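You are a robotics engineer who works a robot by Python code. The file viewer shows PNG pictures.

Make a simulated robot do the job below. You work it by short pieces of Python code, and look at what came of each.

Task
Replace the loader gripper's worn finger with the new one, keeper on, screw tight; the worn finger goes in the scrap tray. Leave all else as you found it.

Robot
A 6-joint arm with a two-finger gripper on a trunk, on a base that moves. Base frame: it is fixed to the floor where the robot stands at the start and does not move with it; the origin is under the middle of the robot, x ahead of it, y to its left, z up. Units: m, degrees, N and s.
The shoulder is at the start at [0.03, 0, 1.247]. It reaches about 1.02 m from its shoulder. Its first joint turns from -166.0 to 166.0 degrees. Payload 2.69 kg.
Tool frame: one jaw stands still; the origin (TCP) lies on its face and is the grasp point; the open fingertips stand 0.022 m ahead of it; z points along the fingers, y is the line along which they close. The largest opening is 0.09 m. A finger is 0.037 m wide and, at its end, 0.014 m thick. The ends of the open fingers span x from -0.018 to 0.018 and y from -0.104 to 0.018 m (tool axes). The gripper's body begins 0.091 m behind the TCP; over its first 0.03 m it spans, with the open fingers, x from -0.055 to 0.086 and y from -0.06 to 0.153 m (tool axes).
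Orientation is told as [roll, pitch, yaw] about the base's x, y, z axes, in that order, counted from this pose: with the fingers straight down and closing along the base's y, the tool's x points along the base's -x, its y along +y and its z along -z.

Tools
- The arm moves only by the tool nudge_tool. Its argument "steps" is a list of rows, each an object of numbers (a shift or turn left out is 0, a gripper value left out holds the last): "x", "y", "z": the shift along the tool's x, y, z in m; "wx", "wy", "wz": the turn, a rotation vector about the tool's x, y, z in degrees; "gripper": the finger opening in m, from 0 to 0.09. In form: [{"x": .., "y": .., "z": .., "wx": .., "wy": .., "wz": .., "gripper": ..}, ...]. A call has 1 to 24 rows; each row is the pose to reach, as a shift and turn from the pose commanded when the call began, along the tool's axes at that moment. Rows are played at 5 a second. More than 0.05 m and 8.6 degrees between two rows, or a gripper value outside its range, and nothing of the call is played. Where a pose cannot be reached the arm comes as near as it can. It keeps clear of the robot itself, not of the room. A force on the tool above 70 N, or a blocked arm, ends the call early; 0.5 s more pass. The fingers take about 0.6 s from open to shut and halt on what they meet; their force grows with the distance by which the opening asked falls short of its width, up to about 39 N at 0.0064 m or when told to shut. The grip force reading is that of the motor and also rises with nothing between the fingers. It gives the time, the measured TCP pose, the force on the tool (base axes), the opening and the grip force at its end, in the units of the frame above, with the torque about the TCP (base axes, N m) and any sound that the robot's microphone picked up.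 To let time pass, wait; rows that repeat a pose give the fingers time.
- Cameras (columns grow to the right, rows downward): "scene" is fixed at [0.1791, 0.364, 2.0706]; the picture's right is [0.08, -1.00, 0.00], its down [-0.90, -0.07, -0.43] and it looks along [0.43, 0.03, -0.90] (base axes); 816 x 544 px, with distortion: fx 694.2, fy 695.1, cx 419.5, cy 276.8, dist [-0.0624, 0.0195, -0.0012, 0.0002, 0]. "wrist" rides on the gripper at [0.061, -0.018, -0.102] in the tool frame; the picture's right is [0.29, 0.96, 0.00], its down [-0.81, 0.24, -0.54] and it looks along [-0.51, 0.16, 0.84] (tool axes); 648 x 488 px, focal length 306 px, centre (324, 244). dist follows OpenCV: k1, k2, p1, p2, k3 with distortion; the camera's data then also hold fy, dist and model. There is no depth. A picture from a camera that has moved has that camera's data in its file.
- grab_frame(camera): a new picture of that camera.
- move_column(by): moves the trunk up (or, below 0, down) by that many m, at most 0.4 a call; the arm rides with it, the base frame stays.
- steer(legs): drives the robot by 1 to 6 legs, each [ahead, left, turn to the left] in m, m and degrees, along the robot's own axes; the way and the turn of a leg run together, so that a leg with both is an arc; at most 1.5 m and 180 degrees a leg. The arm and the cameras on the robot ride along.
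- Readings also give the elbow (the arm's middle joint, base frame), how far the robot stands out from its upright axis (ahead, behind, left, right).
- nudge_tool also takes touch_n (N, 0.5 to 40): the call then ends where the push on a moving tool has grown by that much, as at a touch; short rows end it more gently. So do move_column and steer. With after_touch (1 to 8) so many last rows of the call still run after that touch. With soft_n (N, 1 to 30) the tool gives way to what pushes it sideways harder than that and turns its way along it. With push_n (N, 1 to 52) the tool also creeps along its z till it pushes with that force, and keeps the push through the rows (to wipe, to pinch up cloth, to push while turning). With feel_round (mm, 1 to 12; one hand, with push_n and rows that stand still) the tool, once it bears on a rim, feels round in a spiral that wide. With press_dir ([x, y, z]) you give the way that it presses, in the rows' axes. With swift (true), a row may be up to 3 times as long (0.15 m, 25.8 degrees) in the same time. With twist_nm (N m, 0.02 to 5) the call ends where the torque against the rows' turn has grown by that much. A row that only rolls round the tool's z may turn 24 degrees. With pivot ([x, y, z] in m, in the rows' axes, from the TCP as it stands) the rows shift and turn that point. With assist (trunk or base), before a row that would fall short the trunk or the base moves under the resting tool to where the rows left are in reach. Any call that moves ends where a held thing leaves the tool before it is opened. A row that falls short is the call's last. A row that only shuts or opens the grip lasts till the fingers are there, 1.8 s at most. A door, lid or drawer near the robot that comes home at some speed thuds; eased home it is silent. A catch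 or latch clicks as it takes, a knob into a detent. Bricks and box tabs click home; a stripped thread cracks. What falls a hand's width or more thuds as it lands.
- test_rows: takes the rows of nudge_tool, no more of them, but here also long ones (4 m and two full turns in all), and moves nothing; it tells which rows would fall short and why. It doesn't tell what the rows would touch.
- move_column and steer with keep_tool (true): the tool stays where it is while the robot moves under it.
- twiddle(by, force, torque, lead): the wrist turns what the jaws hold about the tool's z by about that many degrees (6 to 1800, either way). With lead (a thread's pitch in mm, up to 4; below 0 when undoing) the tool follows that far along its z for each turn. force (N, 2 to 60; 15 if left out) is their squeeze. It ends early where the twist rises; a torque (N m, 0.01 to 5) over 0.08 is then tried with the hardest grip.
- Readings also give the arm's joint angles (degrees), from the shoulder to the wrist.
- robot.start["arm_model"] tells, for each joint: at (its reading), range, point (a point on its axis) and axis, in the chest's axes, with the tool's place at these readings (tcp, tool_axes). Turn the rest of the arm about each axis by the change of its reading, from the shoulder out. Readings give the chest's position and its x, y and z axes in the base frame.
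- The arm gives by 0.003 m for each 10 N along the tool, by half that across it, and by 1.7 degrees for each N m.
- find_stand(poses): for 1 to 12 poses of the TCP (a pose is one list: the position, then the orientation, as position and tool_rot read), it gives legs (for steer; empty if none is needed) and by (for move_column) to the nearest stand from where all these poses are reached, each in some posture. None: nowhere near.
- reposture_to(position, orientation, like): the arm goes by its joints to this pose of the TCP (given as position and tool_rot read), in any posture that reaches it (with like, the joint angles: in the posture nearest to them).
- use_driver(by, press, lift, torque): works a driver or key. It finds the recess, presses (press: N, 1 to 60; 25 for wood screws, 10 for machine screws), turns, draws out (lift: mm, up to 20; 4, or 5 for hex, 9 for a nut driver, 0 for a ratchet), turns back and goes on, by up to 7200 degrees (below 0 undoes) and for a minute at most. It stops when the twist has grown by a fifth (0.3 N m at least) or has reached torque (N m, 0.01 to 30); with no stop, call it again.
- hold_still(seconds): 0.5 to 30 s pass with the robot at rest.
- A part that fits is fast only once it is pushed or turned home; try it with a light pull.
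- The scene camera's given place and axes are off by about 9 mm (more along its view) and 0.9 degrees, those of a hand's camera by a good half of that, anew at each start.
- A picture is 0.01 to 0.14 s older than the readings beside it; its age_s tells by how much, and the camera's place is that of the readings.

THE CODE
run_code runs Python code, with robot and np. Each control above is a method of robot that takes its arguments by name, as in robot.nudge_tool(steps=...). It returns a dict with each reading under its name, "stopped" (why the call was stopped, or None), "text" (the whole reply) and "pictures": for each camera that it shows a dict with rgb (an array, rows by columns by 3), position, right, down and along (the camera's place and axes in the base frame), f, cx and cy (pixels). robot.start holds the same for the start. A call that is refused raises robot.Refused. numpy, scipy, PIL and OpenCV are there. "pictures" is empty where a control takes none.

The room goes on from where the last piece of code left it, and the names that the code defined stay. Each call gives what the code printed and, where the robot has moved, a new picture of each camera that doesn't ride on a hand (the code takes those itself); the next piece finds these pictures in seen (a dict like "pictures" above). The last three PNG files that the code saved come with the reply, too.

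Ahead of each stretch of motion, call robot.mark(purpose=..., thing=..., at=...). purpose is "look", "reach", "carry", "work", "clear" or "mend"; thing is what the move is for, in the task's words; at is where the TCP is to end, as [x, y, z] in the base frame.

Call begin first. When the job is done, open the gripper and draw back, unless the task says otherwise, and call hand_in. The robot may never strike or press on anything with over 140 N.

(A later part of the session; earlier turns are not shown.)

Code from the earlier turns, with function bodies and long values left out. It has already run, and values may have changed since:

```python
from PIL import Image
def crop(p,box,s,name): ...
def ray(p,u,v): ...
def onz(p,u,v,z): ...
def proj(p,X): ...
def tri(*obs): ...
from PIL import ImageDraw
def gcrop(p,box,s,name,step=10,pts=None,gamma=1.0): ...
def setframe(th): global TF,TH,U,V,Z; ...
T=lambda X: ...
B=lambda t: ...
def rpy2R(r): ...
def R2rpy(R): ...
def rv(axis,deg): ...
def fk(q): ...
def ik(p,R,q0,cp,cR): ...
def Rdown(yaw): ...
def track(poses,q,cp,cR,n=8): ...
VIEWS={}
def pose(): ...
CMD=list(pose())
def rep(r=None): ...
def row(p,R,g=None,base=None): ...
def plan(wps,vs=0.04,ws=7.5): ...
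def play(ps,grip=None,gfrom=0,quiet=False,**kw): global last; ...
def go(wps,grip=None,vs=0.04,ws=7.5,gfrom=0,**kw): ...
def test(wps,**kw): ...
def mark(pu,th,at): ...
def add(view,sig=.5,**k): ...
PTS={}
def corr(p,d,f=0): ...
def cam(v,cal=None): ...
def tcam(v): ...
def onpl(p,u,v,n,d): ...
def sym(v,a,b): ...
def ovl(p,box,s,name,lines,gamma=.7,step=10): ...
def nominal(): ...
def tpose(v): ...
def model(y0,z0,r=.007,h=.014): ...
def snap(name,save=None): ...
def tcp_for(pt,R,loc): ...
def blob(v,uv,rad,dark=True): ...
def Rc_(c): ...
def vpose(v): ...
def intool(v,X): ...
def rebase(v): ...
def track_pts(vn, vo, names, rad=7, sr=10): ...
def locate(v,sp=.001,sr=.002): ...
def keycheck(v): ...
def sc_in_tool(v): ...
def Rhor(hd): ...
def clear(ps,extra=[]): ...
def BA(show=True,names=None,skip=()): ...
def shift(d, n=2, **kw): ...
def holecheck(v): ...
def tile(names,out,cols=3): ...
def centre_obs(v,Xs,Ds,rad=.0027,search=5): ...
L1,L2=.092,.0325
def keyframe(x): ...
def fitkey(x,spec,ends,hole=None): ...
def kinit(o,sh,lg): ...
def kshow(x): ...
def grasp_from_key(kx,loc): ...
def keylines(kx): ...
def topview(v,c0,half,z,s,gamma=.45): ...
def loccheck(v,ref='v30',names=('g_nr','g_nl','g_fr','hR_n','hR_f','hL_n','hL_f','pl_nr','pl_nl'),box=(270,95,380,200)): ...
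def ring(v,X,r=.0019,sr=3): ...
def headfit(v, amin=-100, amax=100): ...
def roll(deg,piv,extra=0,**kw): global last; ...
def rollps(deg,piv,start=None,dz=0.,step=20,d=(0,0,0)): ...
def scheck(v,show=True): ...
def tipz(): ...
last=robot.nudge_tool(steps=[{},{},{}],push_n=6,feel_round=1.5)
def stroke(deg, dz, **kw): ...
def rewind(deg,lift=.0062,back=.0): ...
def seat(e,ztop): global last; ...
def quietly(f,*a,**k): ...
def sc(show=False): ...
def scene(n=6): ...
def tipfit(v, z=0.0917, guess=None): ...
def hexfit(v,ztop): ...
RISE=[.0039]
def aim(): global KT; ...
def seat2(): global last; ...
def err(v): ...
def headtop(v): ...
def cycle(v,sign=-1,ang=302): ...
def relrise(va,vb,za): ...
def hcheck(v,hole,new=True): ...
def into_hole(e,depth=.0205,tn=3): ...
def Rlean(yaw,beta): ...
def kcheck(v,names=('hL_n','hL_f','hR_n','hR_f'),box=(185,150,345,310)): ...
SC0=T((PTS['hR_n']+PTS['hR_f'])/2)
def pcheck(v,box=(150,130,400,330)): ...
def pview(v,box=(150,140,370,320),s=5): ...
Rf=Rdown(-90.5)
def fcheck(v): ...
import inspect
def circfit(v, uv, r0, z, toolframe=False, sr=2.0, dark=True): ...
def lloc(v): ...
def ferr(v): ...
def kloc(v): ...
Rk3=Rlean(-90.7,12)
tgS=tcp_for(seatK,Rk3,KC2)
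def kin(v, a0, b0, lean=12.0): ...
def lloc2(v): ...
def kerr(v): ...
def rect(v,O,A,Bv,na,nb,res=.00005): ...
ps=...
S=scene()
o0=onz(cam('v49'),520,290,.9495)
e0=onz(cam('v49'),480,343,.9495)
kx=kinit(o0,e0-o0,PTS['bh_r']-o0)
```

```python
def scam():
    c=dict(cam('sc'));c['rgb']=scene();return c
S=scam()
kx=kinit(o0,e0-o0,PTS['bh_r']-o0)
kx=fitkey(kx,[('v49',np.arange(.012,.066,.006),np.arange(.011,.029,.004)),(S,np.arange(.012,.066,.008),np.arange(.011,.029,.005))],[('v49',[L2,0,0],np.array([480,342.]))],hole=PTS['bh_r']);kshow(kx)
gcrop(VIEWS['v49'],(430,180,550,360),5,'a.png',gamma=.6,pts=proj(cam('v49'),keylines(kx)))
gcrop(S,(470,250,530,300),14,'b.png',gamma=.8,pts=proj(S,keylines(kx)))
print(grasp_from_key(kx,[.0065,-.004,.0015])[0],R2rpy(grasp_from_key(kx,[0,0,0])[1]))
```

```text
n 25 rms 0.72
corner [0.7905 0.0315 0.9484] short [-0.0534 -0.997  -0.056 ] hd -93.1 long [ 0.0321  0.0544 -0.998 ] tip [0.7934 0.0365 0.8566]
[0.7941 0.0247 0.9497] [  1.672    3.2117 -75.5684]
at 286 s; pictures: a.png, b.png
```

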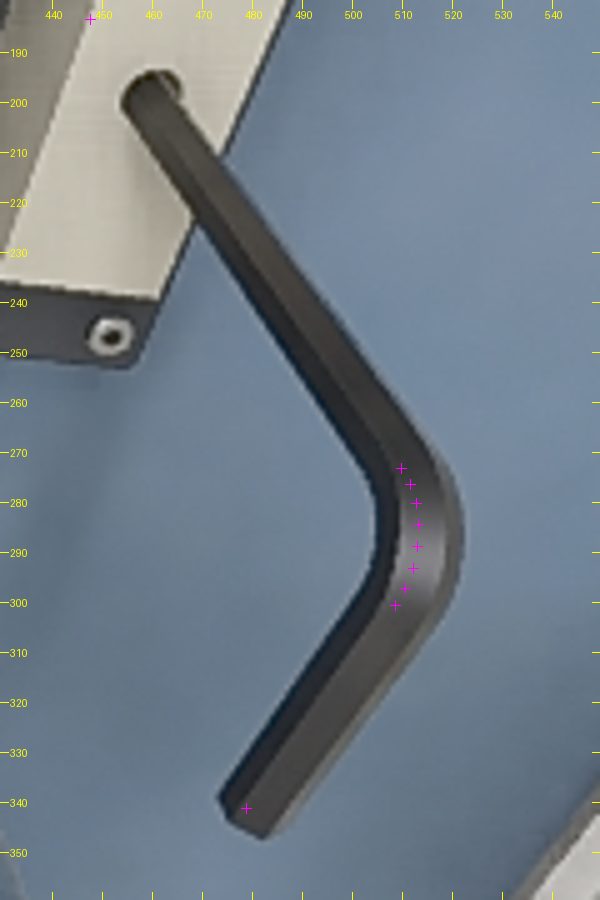

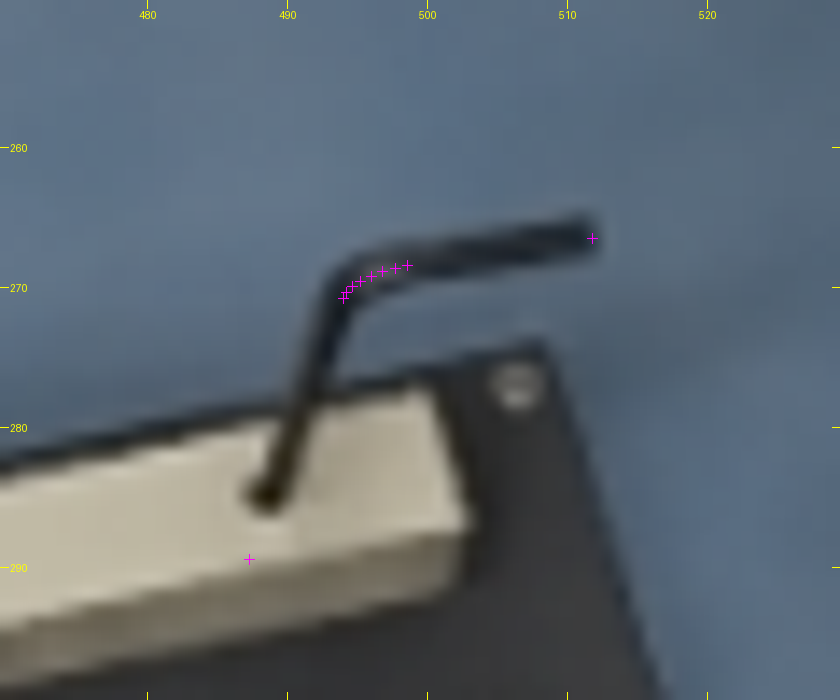

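```python
rebase('v63');p0=T(CMD[0]);mark('clear','keeper',p0+[0,.01,.05])
play([(CMD[0]+B([0,0,-.0008]),CMD[1]),(CMD[0]+B([.0012,0,0]),CMD[1])],grip=.046)
if last['grip_width']>.042:
    ph,Rh=grasp_from_key(kx,[.0065,-.008,.028]);mark('reach','hex key',grasp_from_key(kx,[.0065,-.004,.0015])[0])
    wps=[(p0+[.002,.003,.025],Rk3),([.752,-.125,1.048],Rlean(-91,10)),([.772,-.055,1.048],Rlean(-92,6)),(ph+[-.001,-.006,.028],Rh),(ph,Rh)]
    ps=plan(wps,.035);print([T(p).round(3) for p,_ in ps])
    play(ps,grip=.02,gfrom=3)
    g=snap('v64','a.png')
```

```text
t 287.1 uvz [ 0.7475 -0.1491  0.9919] rot [11.7, -0.4, -73.4] F [ 0.2 -0.4  0.4] M [0. 0. 0.] grip 0.0454 0.1 q [11.5, 41.4, 0.0, 106.9, 5.6, 20.0, 74.4] stop None
    ["joints allow a turn about the tool's z of: [100.0, -240.0]"]
[array([ 0.748, -0.145,  1.011]), array([ 0.75 , -0.135,  1.04 ]), array([ 0.757, -0.107,  1.048]), array([ 0.766, -0.076,  1.048]), array([ 0.775, -0.046,  1.047]), array([ 0.785, -0.017,  1.037]), array([0.793, 0.007, 1.018]), array([0.797, 0.021, 0.99 ]), array([0.797, 0.023, 0.976])]
t 289.8 uvz [0.7977 0.0212 0.9745] rot [1.8, 3.2, -75.2] F [-1.2  0.5  0. ] M [ 0.03  0.   -0.02] grip 0.0197 0.1 q [-4.5, 50.3, 0.0, 89.7, 4.9, 37.7, 93.5] stop None
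    ["joints allow a turn about the tool's z of: [80.0, -260.0]"]
v64 cam-tcp [0.7969 0.0226 0.9755] minus cmd mm [-0.3 -0.5 -0.7] deg [ 0.02 -0.08  0.41] | read-cmd [ 0.5 -1.9 -1.8]
at 290 s; pictures: scene, a.png
```

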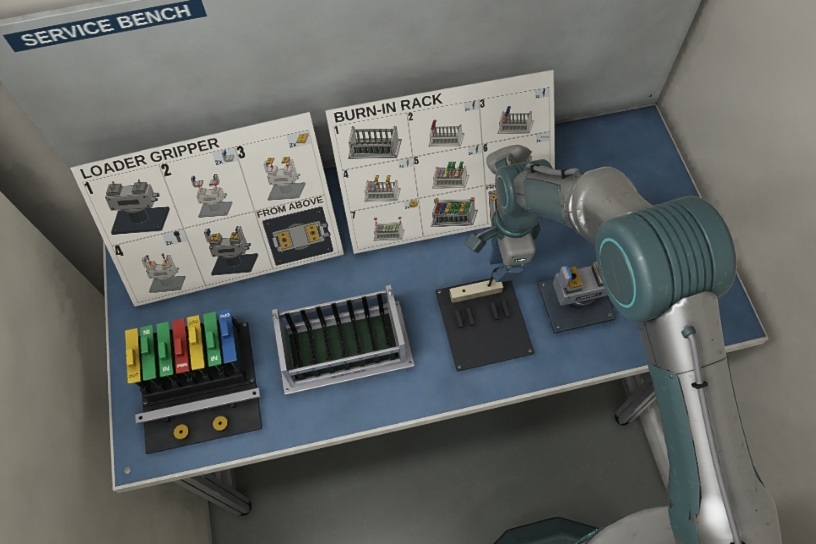

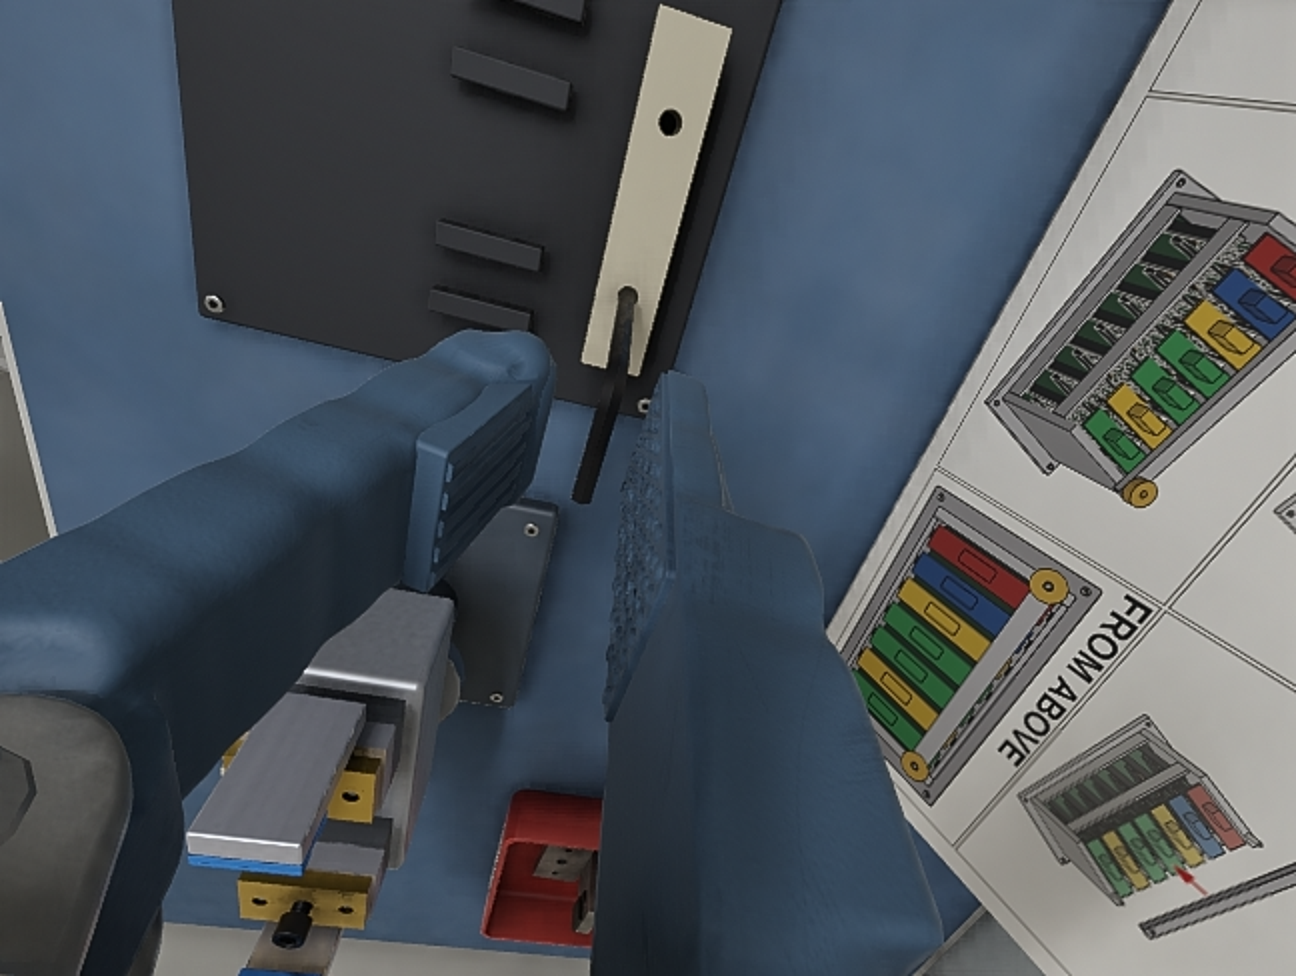

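```python
v='v64';o={'bh_l':blob(v,(334.8,60.5),10)};add(v,.3,**o);locate(v)
for n,r in(('pl_nr',3.2),('g_fl',2.3),('g_fr',2)): o[n]=blob(v,proj(cam(v),PTS[n])[0],r)
print({n:(np.array(o[n])-proj(cam(v),PTS[n])[0]).round(1) for n in o})
add(v,1.,g_fl=o['g_fl']);locate(v)
kx=fitkey(kx,[('v49',np.arange(.012,.066,.006),np.arange(.011,.029,.004)),(S,np.arange(.012,.066,.008),np.arange(.011,.029,.005)),(v,np.arange(.012,.066,.008),np.arange(.011,.029,.004))],[('v49',[L2,0,0],np.array([480,342.])),(v,[L2,0,0],np.array([290.3,248.5]))],hole=PTS['bh_r']);kshow(kx)
o_,R_=keyframe(kx);print(intool(v,o_),intool(v,o_+R_[:,2]*L1),intool(v,o_+R_[:,0]*L2))
gcrop(VIEWS[v],(260,130,360,270),7,'a.png',gamma=.6,pts=proj(cam(v),keylines(kx)))
gcrop(VIEWS[v],(105,410,205,488),10,'b.png',gamma=.6)
```

```text
loc v64 [ 0.1  0.2  0.1 -0.2  0.1  0. ] rms 0.03 tcp [0.7971 0.0224 0.9755] [  1.76   3.22 -75.15]
{'bh_l': array([-0., -0.]), 'pl_nr': array([-0.3,  1.1]), 'g_fl': array([1.2, 1.2]), 'g_fr': array([-0.6,  0.7])}
loc v64 [ 0.1  0.   0.4  0.  -0.4  0.8] rms 0.7 tcp [0.797  0.0224 0.9752] [  1.75   3.24 -75.2 ]
n 37 rms 0.67
corner [0.7907 0.0313 0.9481] short [-0.0467 -0.9972 -0.0578] hd -92.7 long [ 0.0314  0.0563 -0.9979] tip [0.7936 0.0365 0.8563]
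[ 0.0071 -0.0076  0.0273] [ 0.0072 -0.0077  0.1193] [-0.0254 -0.0076  0.0274]
at 290 s; pictures: a.png, b.png
```

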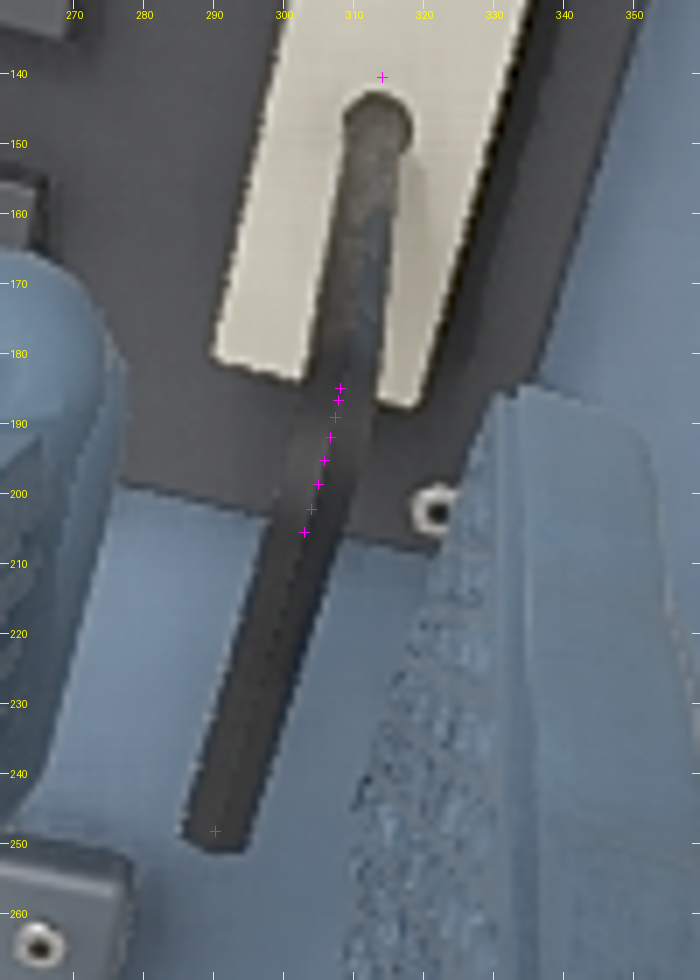

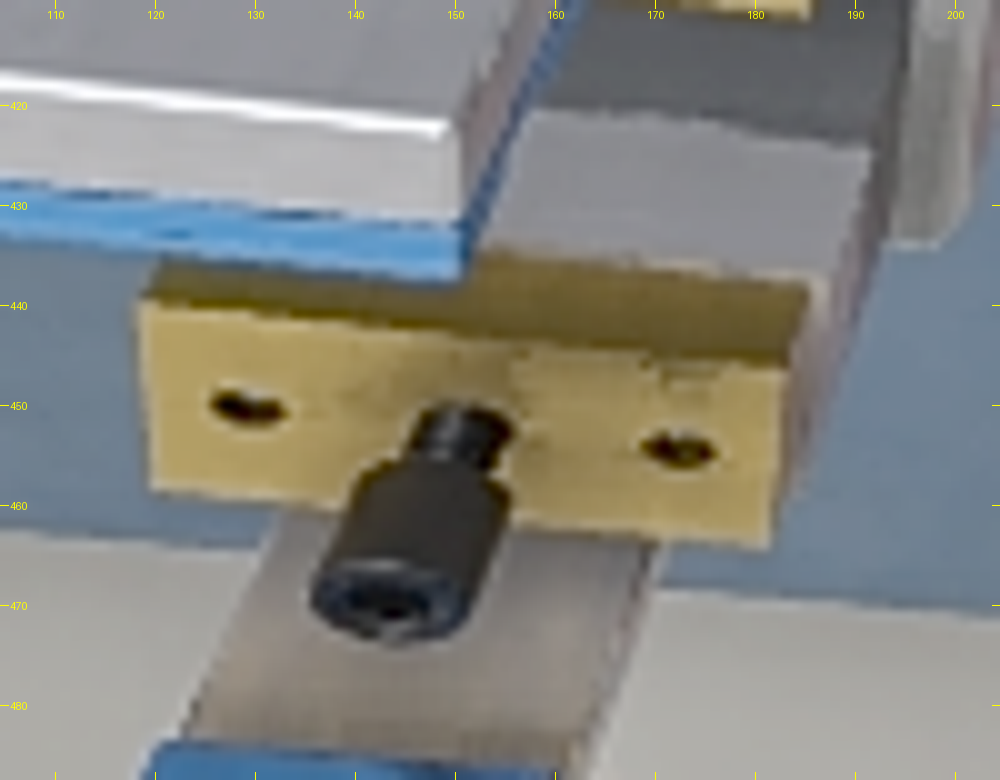

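```python
rebase('v64')
pg,Rg=grasp_from_key(kx,[.0060,-.004,.0020]);pm,_=grasp_from_key(kx,[.0060,-.0065,.012])
mark('reach','hex key',pg)
go([(pm,Rg),(pg,Rg)],grip=.014,vs=.012)
v='v65';g=snap(v);o={'bh_l':blob(v,proj(cam(v),PTS['bh_l'])[0],11)};add(v,.3,**o);locate(v)
o_,R_=keyframe(kx);print(intool(v,o_),intool(v,o_+R_[:,2]*L1),intool(v,o_+R_[:,0]*L2))
gcrop(VIEWS[v],(260,130,360,290),6,'a.png',gamma=.6,pts=proj(cam(v),keylines(kx)))
```

```text
t 291.0 uvz [0.7941 0.0229 0.9504] rot [1.7, 3.2, -75.2] F [ 0.2 -0.5 -0.2] M [-0.02  0.02 -0.02] grip 0.0138 0.0 q [-4.7, 52.4, 0.0, 90.0, 5.1, 35.3, 93.4] stop None
    ["joints allow a turn about the tool's z of: [80.0, -260.0]"]
v65 cam-tcp [0.7939 0.0248 0.9512] minus cmd mm [-0.4 -0.2  1.3] deg [-0.03 -0.1   0.12] | read-cmd [-0.2 -2.2  0.5]
loc v65 [-0.3  0.8  0.5 -0.6 -0.2 -0.1] rms 0.08 tcp [0.7938 0.0238 0.9512] [  1.75   3.24 -75.06]
[ 0.0072 -0.0036  0.0034] [ 0.0073 -0.0037  0.0954] [-0.0253 -0.0036  0.0034]
at 291 s; pictures: scene, a.png
```

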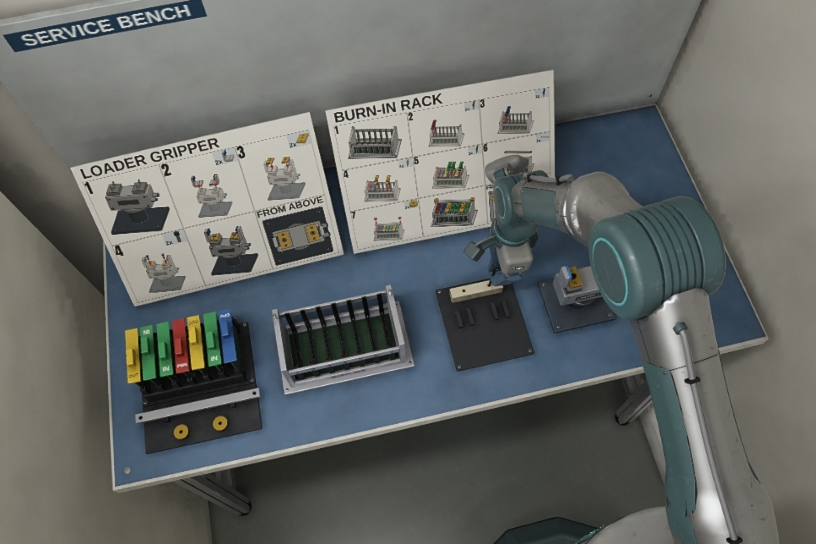

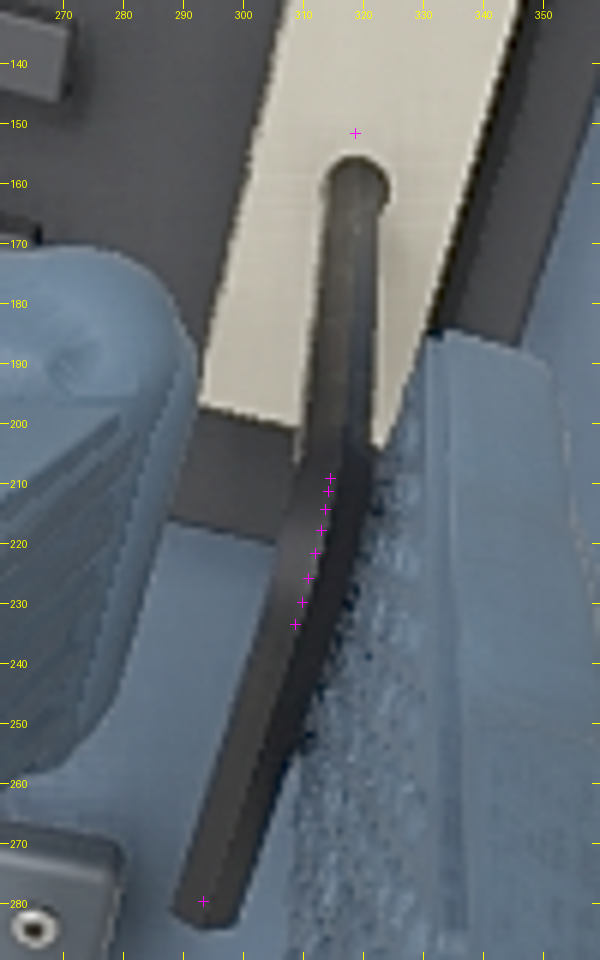

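```python
q=(CMD[0]+CMD[1]@np.array([.0004,0,.0014]),CMD[1])
play([q]*6,grip=0,gfrom=2)
v='v66';g=snap(v);o={'bh_l':blob(v,proj(cam(v),PTS['bh_l'])[0],11)};add(v,.3,**o);locate(v)
print(intool(v,o_),intool(v,o_+R_[:,2]*L1),intool(v,o_+R_[:,0]*L2))
gcrop(VIEWS[v],(260,130,360,290),6,'a.png',gamma=.6,pts=proj(cam(v),keylines(kx)))
for vv,zz in(('v63',.9828),('v63',.9833)): print(hexfit(vv,zz))
```

```text
t 292.9 uvz [0.7918 0.0227 0.95  ] rot [1.7, 3.2, -75.2] F [ 0.2  0.  -0.6] M [-0.01 -0.02 -0.04] grip 0.0049 38.1 q [-4.7, 52.4, 0.0, 90.3, 5.1, 35.1, 93.3] stop None
    ['mean force: [0.44, 0.16, -0.11]', "joints allow a turn about the tool's z of: [80.0, -260.0]"]
v66 cam-tcp [0.792  0.0214 0.9508] minus cmd mm [-2.4 -4.1  2.3] deg [-0.17 -0.14  0.07] | read-cmd [-2.6 -2.9  1.5]
loc v66 [ 0.9 -1.4 -0.8  1.   0.5  0.2] rms 0.15 tcp [0.7925 0.0233 0.9508] [  1.81   3.21 -75.1 ]
[ 0.0078 -0.0023  0.0031] [ 0.008  -0.0025  0.0951] [-0.0247 -0.0023  0.0031]
(array([ 2.76, -0.13,  0.18, -0.11, -0.14]), np.float64(38.7))
(array([ 2.67, -0.24,  0.52, -0.05, -0.02]), np.float64(33.4))
at 293 s; pictures: scene, a.png
```

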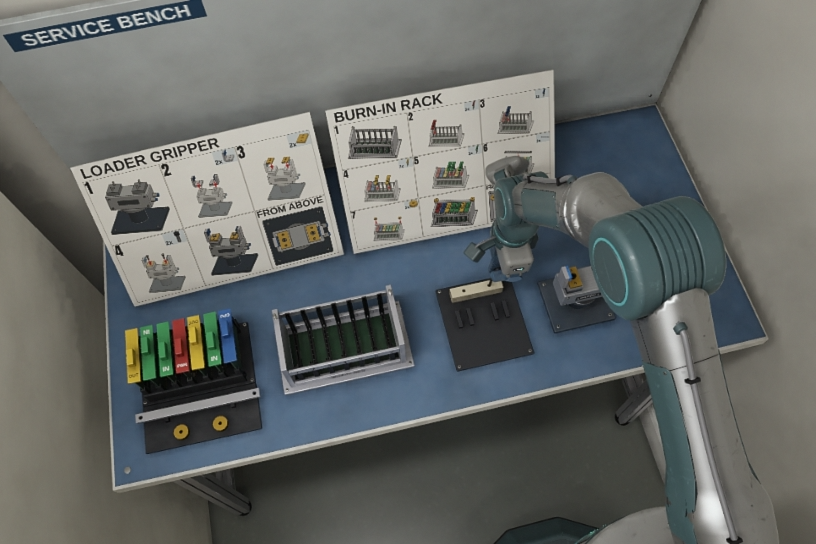

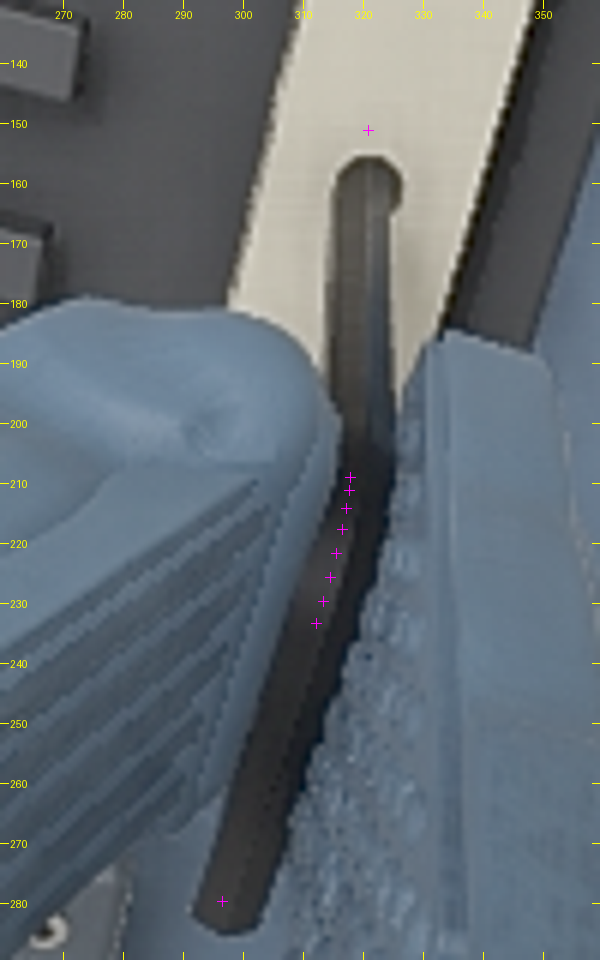

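```python
KT=np.array([.0076,-.0028,.0948])
for v in('v62','v63'): print(v,headtop(v))
im=rect('v63',[SC0[0]-.008,SC0[1]+.008,.9828],[1,0,0],[0,-1,0],800,800,.00002);im=(255*(im/255.)**.45).astype(np.uint8)
im=Image.fromarray(im);d=ImageDraw.Draw(im)
for a in np.radians(38.7+60*np.arange(6)):
    x,y=400+(-.13+2.95*np.cos(a))/.02,400-(.18+2.95*np.sin(a))/.02;d.ellipse([x-3,y-3,x+3,y+3],fill=(255,0,255))
im.save('a.png')
def tipwps(L): return [(tcp_for(p,R,KT),R) for p,R in L]
p_,R0=CMD;t0=T(p_+R0@KT);ax=-T(R0[:,2])
W1=tipwps([(t0+ax*.032,R0)])
W2=tipwps([([.789,.022,.95],Rdown(-55)),([.772,-.025,1.015],Rdown(5)),([.746,-.095,1.028],Rdown(60)),([.733,-.143,1.012],Rdown(94)),([SC0[0],SC0[1]+.001,.991],Rdown(98.7))])
ps=plan(W1+W2,.022,15);clear(ps);print([(T(p+R@KT).round(3).tolist(),round(R2rpy(R)[2]-17.5)) for p,R in ps])
test(W1+W2,vs=.022,ws=15)
```

```text
v62 8.3
v63 3.1
{'loader': np.float64(0.057), 'rack': np.float64(0.138), 'newf': np.float64(0.074), 'wall': np.float64(0.268), 'poster': np.float64(-0.033), 'tray': np.float64(0.214)}
[([0.795, 0.038, 0.866], -18), ([0.794, 0.037, 0.887], -18), ([0.793, 0.034, 0.908], -30), ([0.791, 0.03, 0.929], -42), ([0.789, 0.023, 0.949], -54), ([0.785, 0.016, 0.968], -41), ([0.782, 0.006, 0.986], -28), ([0.779, -0.007, 1.002], -13), ([0.774, -0.021, 1.013], 1), ([0.767, -0.037, 1.019], 16), ([0.76, -0.055, 1.024], 30), ([0.753, -0.074, 1.027], 45), ([0.746, -0.094, 1.028], 59), ([0.74, -0.116, 1.025], 74), ([0.734, -0.137, 1.016], 88), ([0.732, -0.149, 1.0], 97), ([0.732, -0.152, 0.991], 99)]
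17 rows; qmin [ -5.  36.   0.  90.  -1.  37. -34.] qmax [ 11.  52.   0.  94.   5.  56. 132.] end [ 11.  38.   0.  94.  -1.  52. -34.]
every row is in reach
at 293 s; pictures: scene, a.png
```

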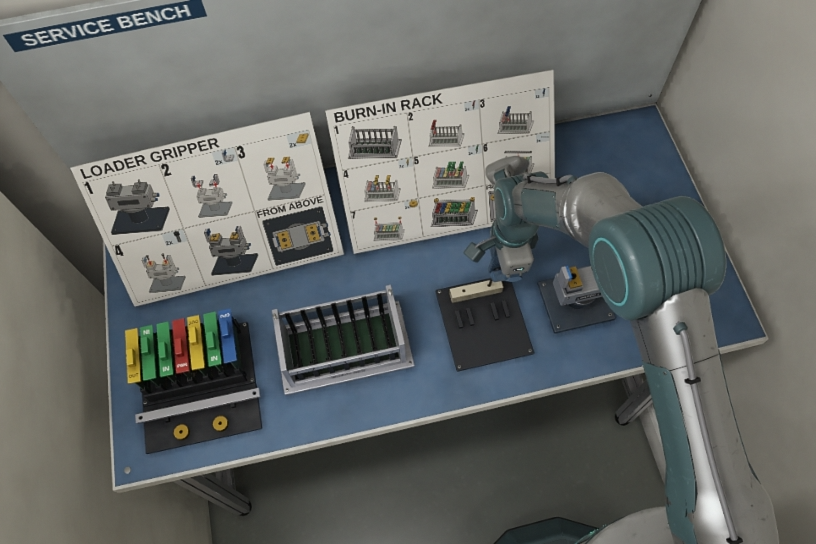

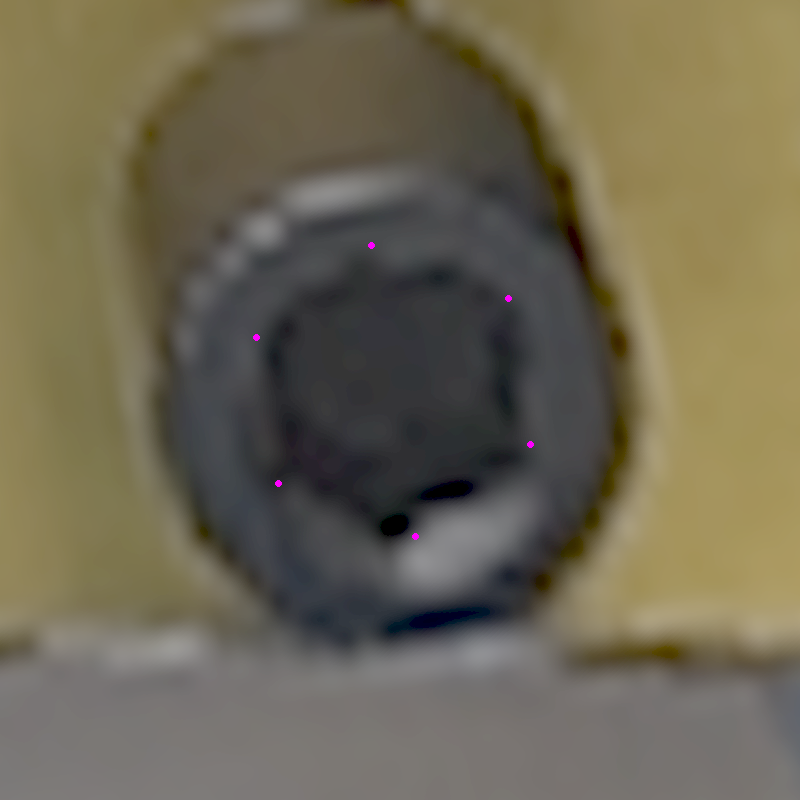

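```python
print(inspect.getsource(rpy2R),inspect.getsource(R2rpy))
R0=np.diag([-1.,1,-1]);print(R2rpy(CMD[1]),last['tool_rot'],np.abs(Rdown(-90.5)-Rf).max())
used=set()
for n_,f_ in list(globals().items()):
    if inspect.isfunction(f_) and f_.__module__ in(None,'__main__','builtins') or (inspect.isfunction(f_) and f_.__code__.co_filename.startswith('code')):
        def nm(c):
            s=set(c.co_names)
            for k in c.co_consts:
                if hasattr(k,'co_names'): s|=nm(k)
            return s
        used|={x for x in nm(f_.__code__) if x in globals() and not callable(globals()[x]) and not inspect.ismodule(globals()[x])}
print(sorted(used))
pc_,Rc0=CMD;tip0=T(pc_+Rc0@KT);ax=-T(Rc0[:,2])
W1=tipwps([(tip0+ax*.032,Rc0)])
W2=tipwps([([.789,.022,.95],Rdown(-50)),([.772,-.025,1.015],Rdown(20)),([.746,-.095,1.028],Rdown(90)),([.733,-.143,1.012],Rdown(142)),([SC0[0],SC0[1]+.001,.991],Rdown(151))])
ps=plan(W1+W2,.022,18);clear(ps);print([(T(p+R@KT).round(3).tolist(),round(R2rpy(R)[2]-17.5)) for p,R in ps])
print([T(p+R@np.array([-.023,.124,-.124])).round(3).tolist() for p,R in ps[:7]])
test(W1+W2,vs=.022,ws=18)
```

```text
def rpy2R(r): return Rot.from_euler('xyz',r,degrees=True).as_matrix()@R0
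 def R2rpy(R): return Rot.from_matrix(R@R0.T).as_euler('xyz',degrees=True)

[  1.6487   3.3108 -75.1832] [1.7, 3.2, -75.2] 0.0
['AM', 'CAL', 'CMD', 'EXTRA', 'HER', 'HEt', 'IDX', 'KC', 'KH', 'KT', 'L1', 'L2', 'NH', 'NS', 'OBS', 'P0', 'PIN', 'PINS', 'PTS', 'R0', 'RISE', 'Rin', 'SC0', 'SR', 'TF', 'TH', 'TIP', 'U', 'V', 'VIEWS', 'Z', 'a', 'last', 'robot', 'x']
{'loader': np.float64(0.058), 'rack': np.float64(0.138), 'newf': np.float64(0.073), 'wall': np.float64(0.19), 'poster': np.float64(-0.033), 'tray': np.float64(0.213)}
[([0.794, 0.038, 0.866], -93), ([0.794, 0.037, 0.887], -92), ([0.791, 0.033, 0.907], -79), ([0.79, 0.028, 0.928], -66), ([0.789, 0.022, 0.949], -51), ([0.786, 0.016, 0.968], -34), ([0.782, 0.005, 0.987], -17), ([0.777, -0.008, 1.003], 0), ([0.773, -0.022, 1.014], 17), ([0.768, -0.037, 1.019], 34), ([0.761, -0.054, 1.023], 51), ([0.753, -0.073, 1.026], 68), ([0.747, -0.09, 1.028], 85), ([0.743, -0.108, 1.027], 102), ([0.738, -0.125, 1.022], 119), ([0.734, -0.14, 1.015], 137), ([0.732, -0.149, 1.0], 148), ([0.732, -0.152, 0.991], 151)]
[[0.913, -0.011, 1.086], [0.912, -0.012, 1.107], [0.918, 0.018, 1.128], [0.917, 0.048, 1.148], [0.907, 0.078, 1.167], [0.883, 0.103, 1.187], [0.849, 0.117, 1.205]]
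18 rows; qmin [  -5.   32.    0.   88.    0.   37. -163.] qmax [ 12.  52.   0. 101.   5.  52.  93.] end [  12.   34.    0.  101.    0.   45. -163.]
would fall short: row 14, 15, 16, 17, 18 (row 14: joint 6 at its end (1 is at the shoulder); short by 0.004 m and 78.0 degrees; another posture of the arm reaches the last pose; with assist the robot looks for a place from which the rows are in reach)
at 293 s; pictures: scene
```

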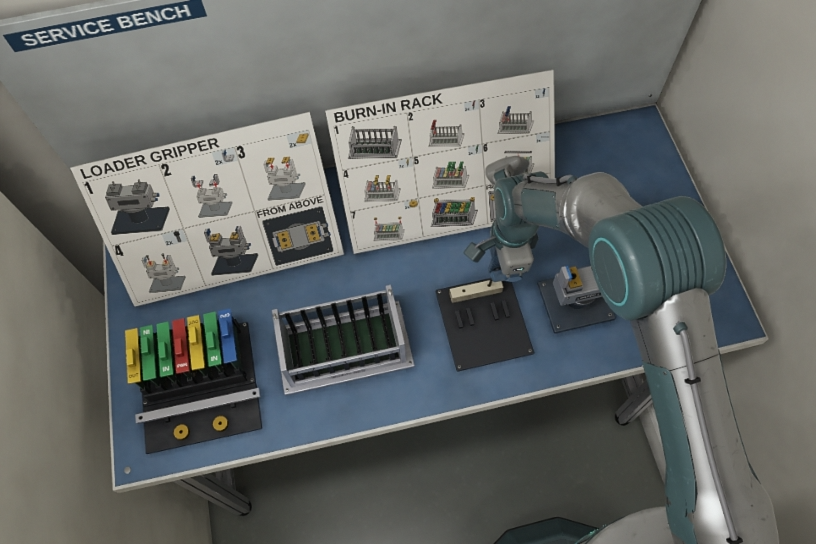

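```python
def unwrap(rows):
    prev=np.zeros(3)
    for r in rows:
        w=np.array([r['wx'],r['wy'],r['wz']]);n=np.linalg.norm(w)
        if n>1e-6:
            w2=w*(n-360)/n
            if np.linalg.norm(w2-prev)<np.linalg.norm(w-prev): w=w2
        r['wx'],r['wy'],r['wz']=[round(float(x),5) for x in w];prev=w
    return rows
def play(ps,grip=None,gfrom=0,quiet=False,**kw):
    global last
    for i0 in range(0,len(ps),24):
        ch=ps[i0:i0+24]
        rows=unwrap([row(p,R,grip if (grip is not None and i0+i>=gfrom) else None) for i,(p,R) in enumerate(ch)])
        last=robot.nudge_tool(steps=rows,**kw)
        if last['stopped'] or any(k in kw for k in('push_n','soft_n')):
            CMD[:]=pose();break
        CMD[:]=ch[-1]
    if not quiet: rep()
    return last
ps=[(pc_+B(ax)*h,Rc0) for h in(.007,.018)]+ps[1:]+[ps[-1]]
tx=robot.test_rows(steps=unwrap([row(p,R) for p,R in ps]))['text'];print(tx)
if tx.startswith('every'):
    mark('carry','hex key',W2[-1][0])
    play(ps,swift=True)
    RISE[0]=.0040
    v,e=aim();gcrop(VIEWS[v],(285,115,355,185),12,'a.png',gamma=.5,pts=[proj(tcam(v),KT)[0]]);print(headtop(v),hexfit(v,.9828))
```

```text
every row is in reach
t 298.1 uvz [ 0.7231 -0.1521  1.0852] rot [0.1, -0.1, 168.3] F [ 0.3 -0.7 -0.1] M [-0.01 -0.02 -0.02] grip 0.0053 37.0 q [11.6, 34.0, 0.0, 101.0, -0.1, 45.0, -162.3] stop None
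    ["joints allow a turn about the tool's z of: [330.0, -10.0]"]
  aim s23 [0.0001 0.0007 0.0126] KT [ 0.0076 -0.0028  0.0948] 0.29
3.0 (array([ 3.39, -0.33,  0.11, -0.09, -0.02]), np.float64(31.8))
at 298 s; pictures: scene, a.png
```

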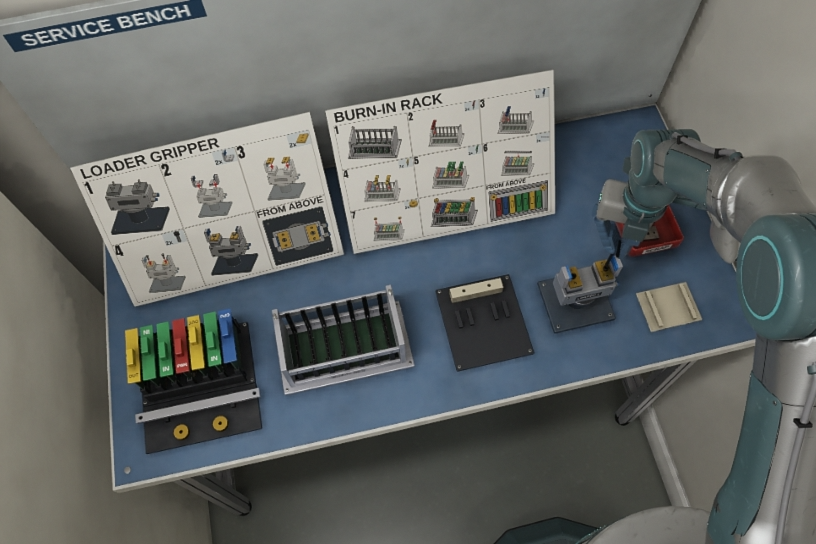

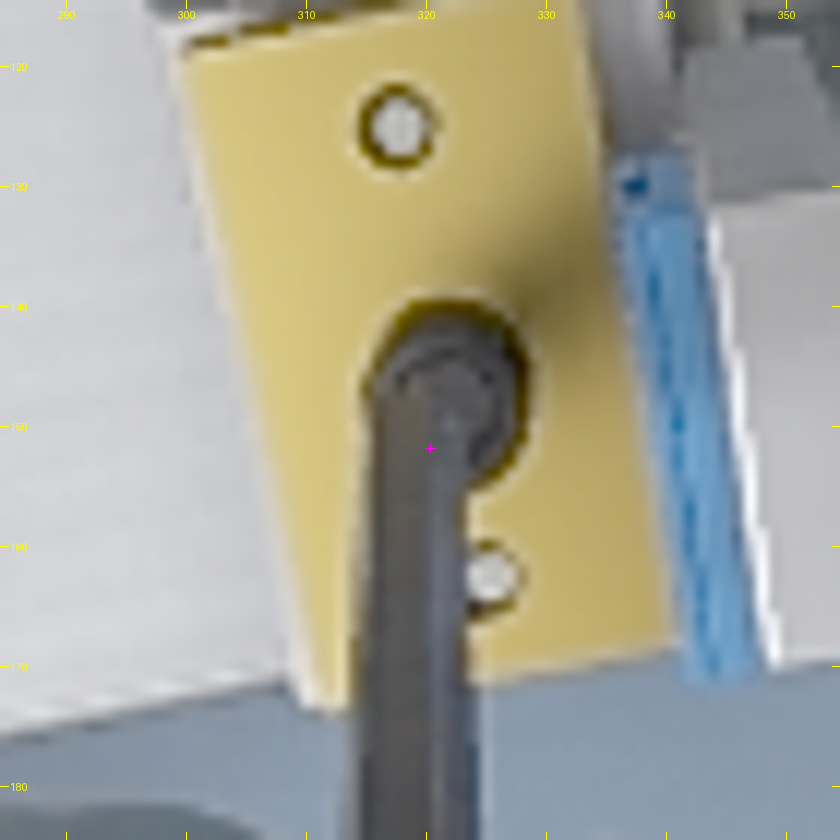

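```python
def avgsnap(v,n=6):
    VIEWS[v]['rgb']=np.mean([VIEWS[v]['rgb']]+[robot.grab_frame(camera='wrist')['pictures']['wrist']['rgb'] for _ in range(n)],0).round().astype(np.uint8)
avgsnap(v);S=scam();p,R=vpose(v)
kx=kinit(p+R@np.array([.0076,-.0028,.003]),-R[:,0],R[:,2])
im=Image.new('RGB',(1500,1000))
for i,vv in enumerate(['v66',v,'s10']):
    im.paste(Image.fromarray((255*(VIEWS[vv]['rgb']/255.)**.55).astype(np.uint8)).crop((270,135,350,295)).resize((500,1000),Image.BICUBIC),(500*i,0))
im.save('a.png')
u=proj(S,keylines(kx));b=(int(u[:,0].mean())-25,int(u[-1,1])-50,int(u[:,0].mean())+25,int(u[-1,1])+20)
gcrop(S,b,13,'b.png',gamma=.7,pts=u)
gcrop(VIEWS[v],(305,135,335,165),28,'c.png',gamma=.45,step=5,pts=[proj(tcam(v),KT)[0]])
```

```text
at 298 s; pictures: a.png, b.png, c.png
```

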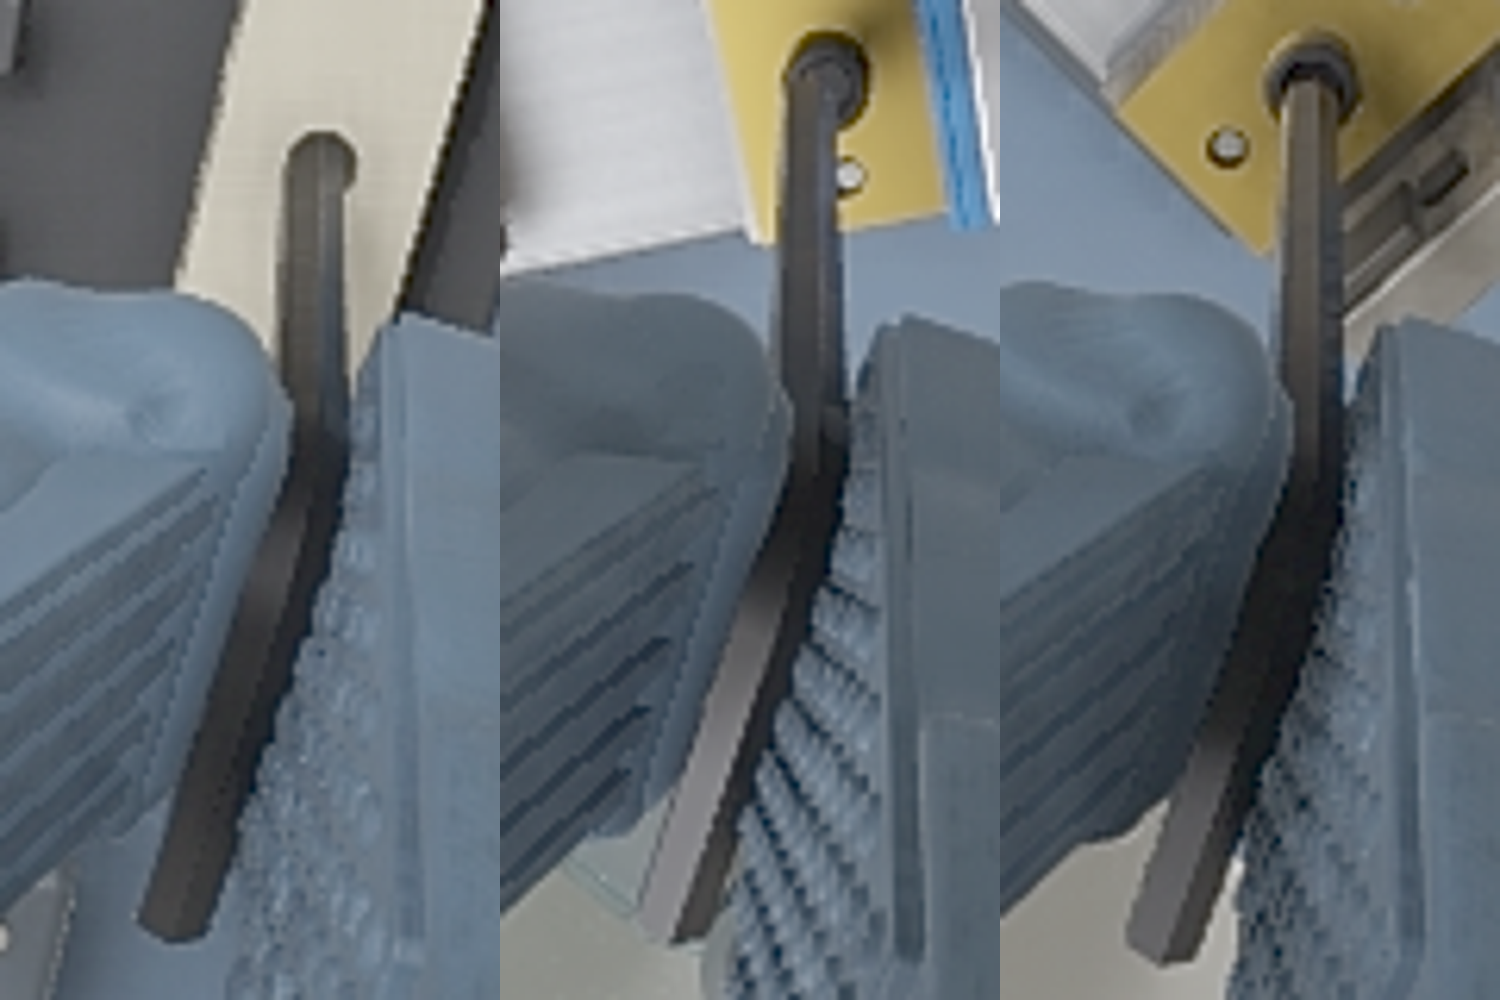

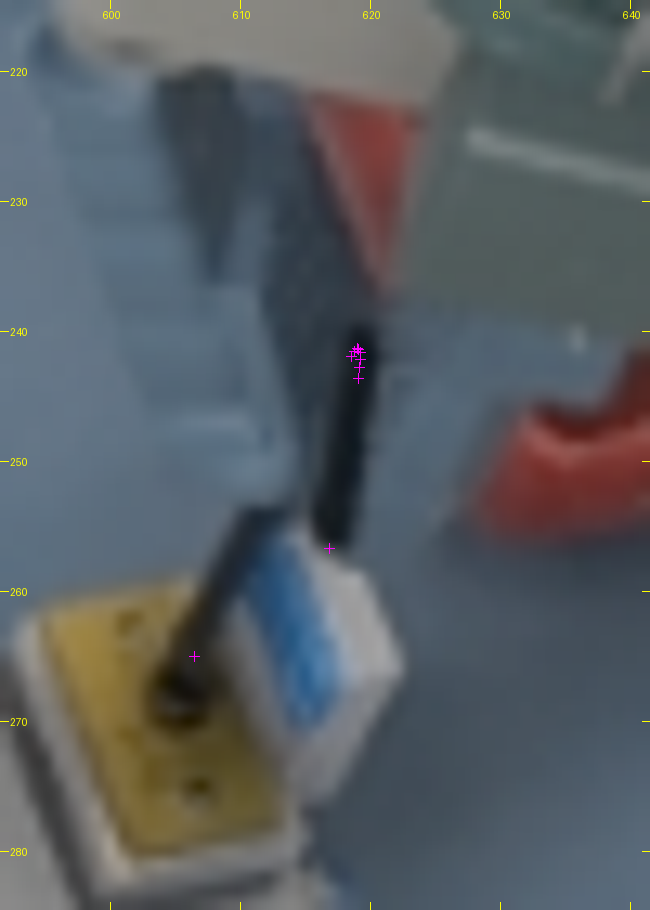

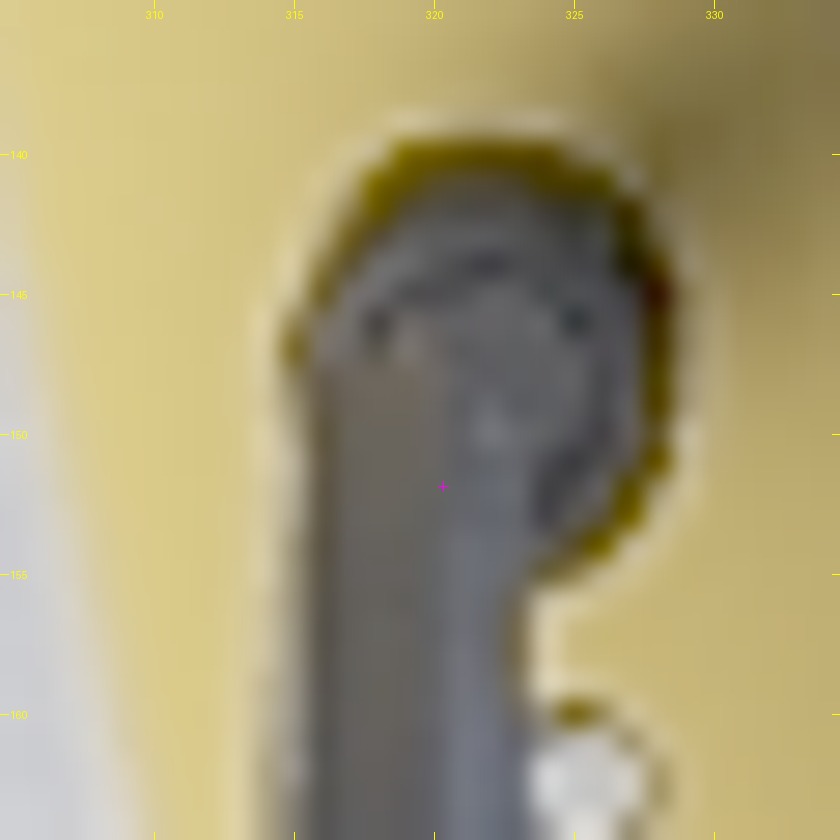

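```python
KT=onz(tcam(v),319.45,151.5,.0948);print(KT)
hc=T(onz(cam(v),321.7,148.2,.9828));p,R=vpose(v);e=T(p+R@KT)-hc;print(hc,e,T(CMD[0]+CMD[1]@KT)-hc)
mark('work','screw',T(p)-e-[0,0,.0035])
p0=CMD[0]-B([e[0],e[1],0])*.85;Ra=CMD[1];gap=e[2]
play([(p0-Z*dz,Ra) for dz in(gap*.25,gap*.6,gap-.001,gap+.0005,gap+.002,gap+.0035,gap+.005)],touch_n=6)
v,e=sc(True);print(e,tipz(),headtop(v))
```

```text
[ 0.0077 -0.0034  0.0948]
[ 0.7317 -0.1532  0.9828] [0.0004 0.0013 0.0084] [0.0003 0.0016 0.0082]
t 300.2 uvz [ 0.7236 -0.1508  1.076 ] rot [0.1, 0.0, 168.3] F [-0.1  0.1  1.6] M [-0.03 -0.02 -0.02] grip 0.0053 37.1 q [11.6, 34.6, 0.0, 101.2, -0.1, 44.0, -162.4] stop stopped in row 7: the force on the tool changed by as much as was asked; the commanded pose now lies on the row's line, as far along as the tool got
    ["joints allow a turn about the tool's z of: [330.0, -10.0]", "stopped in row 7: the force on the tool changed by as much as was asked; the commanded pose now lies on the row's line, as far along as the tool got"]
[0.0002 0.0006 0.0053] [ 0.0001 -0.0003  0.0054] 3.8
at 300 s; pictures: scene, a.png
```

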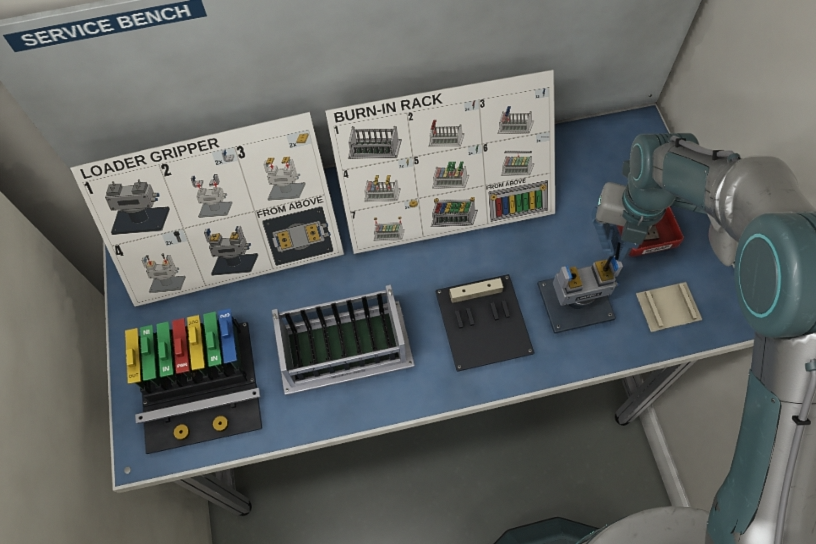

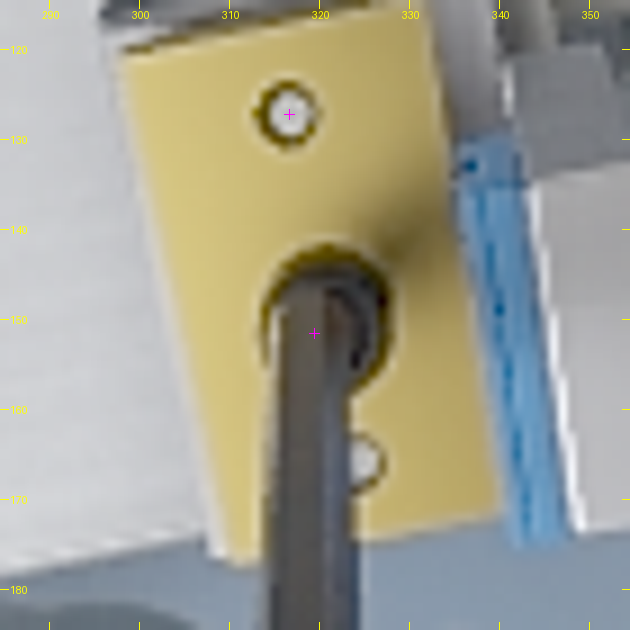

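```python
avgsnap(v);gcrop(VIEWS[v],(305,135,335,165),28,'c.png',gamma=.45,step=5,pts=[proj(tcam(v),KT)[0],proj(cam(v),B([SC0[0],SC0[1],.9835]))[0]]);print(tipfit(v,KT[2]))
im=Image.new('RGB',(1000,1000))
for i,vv in enumerate(['s23',v]):
    im.paste(Image.fromarray((255*(VIEWS[vv]['rgb']/255.)**.55).astype(np.uint8)).crop((270,135,350,295)).resize((500,1000),Image.BICUBIC),(500*i,0))
im.save('a.png')
```

```text
(np.float64(145.5999999999999), np.float64(0.3766774998891198), array([ 0.0087, -0.0037,  0.0948]))
at 300 s; pictures: c.png, a.png
```

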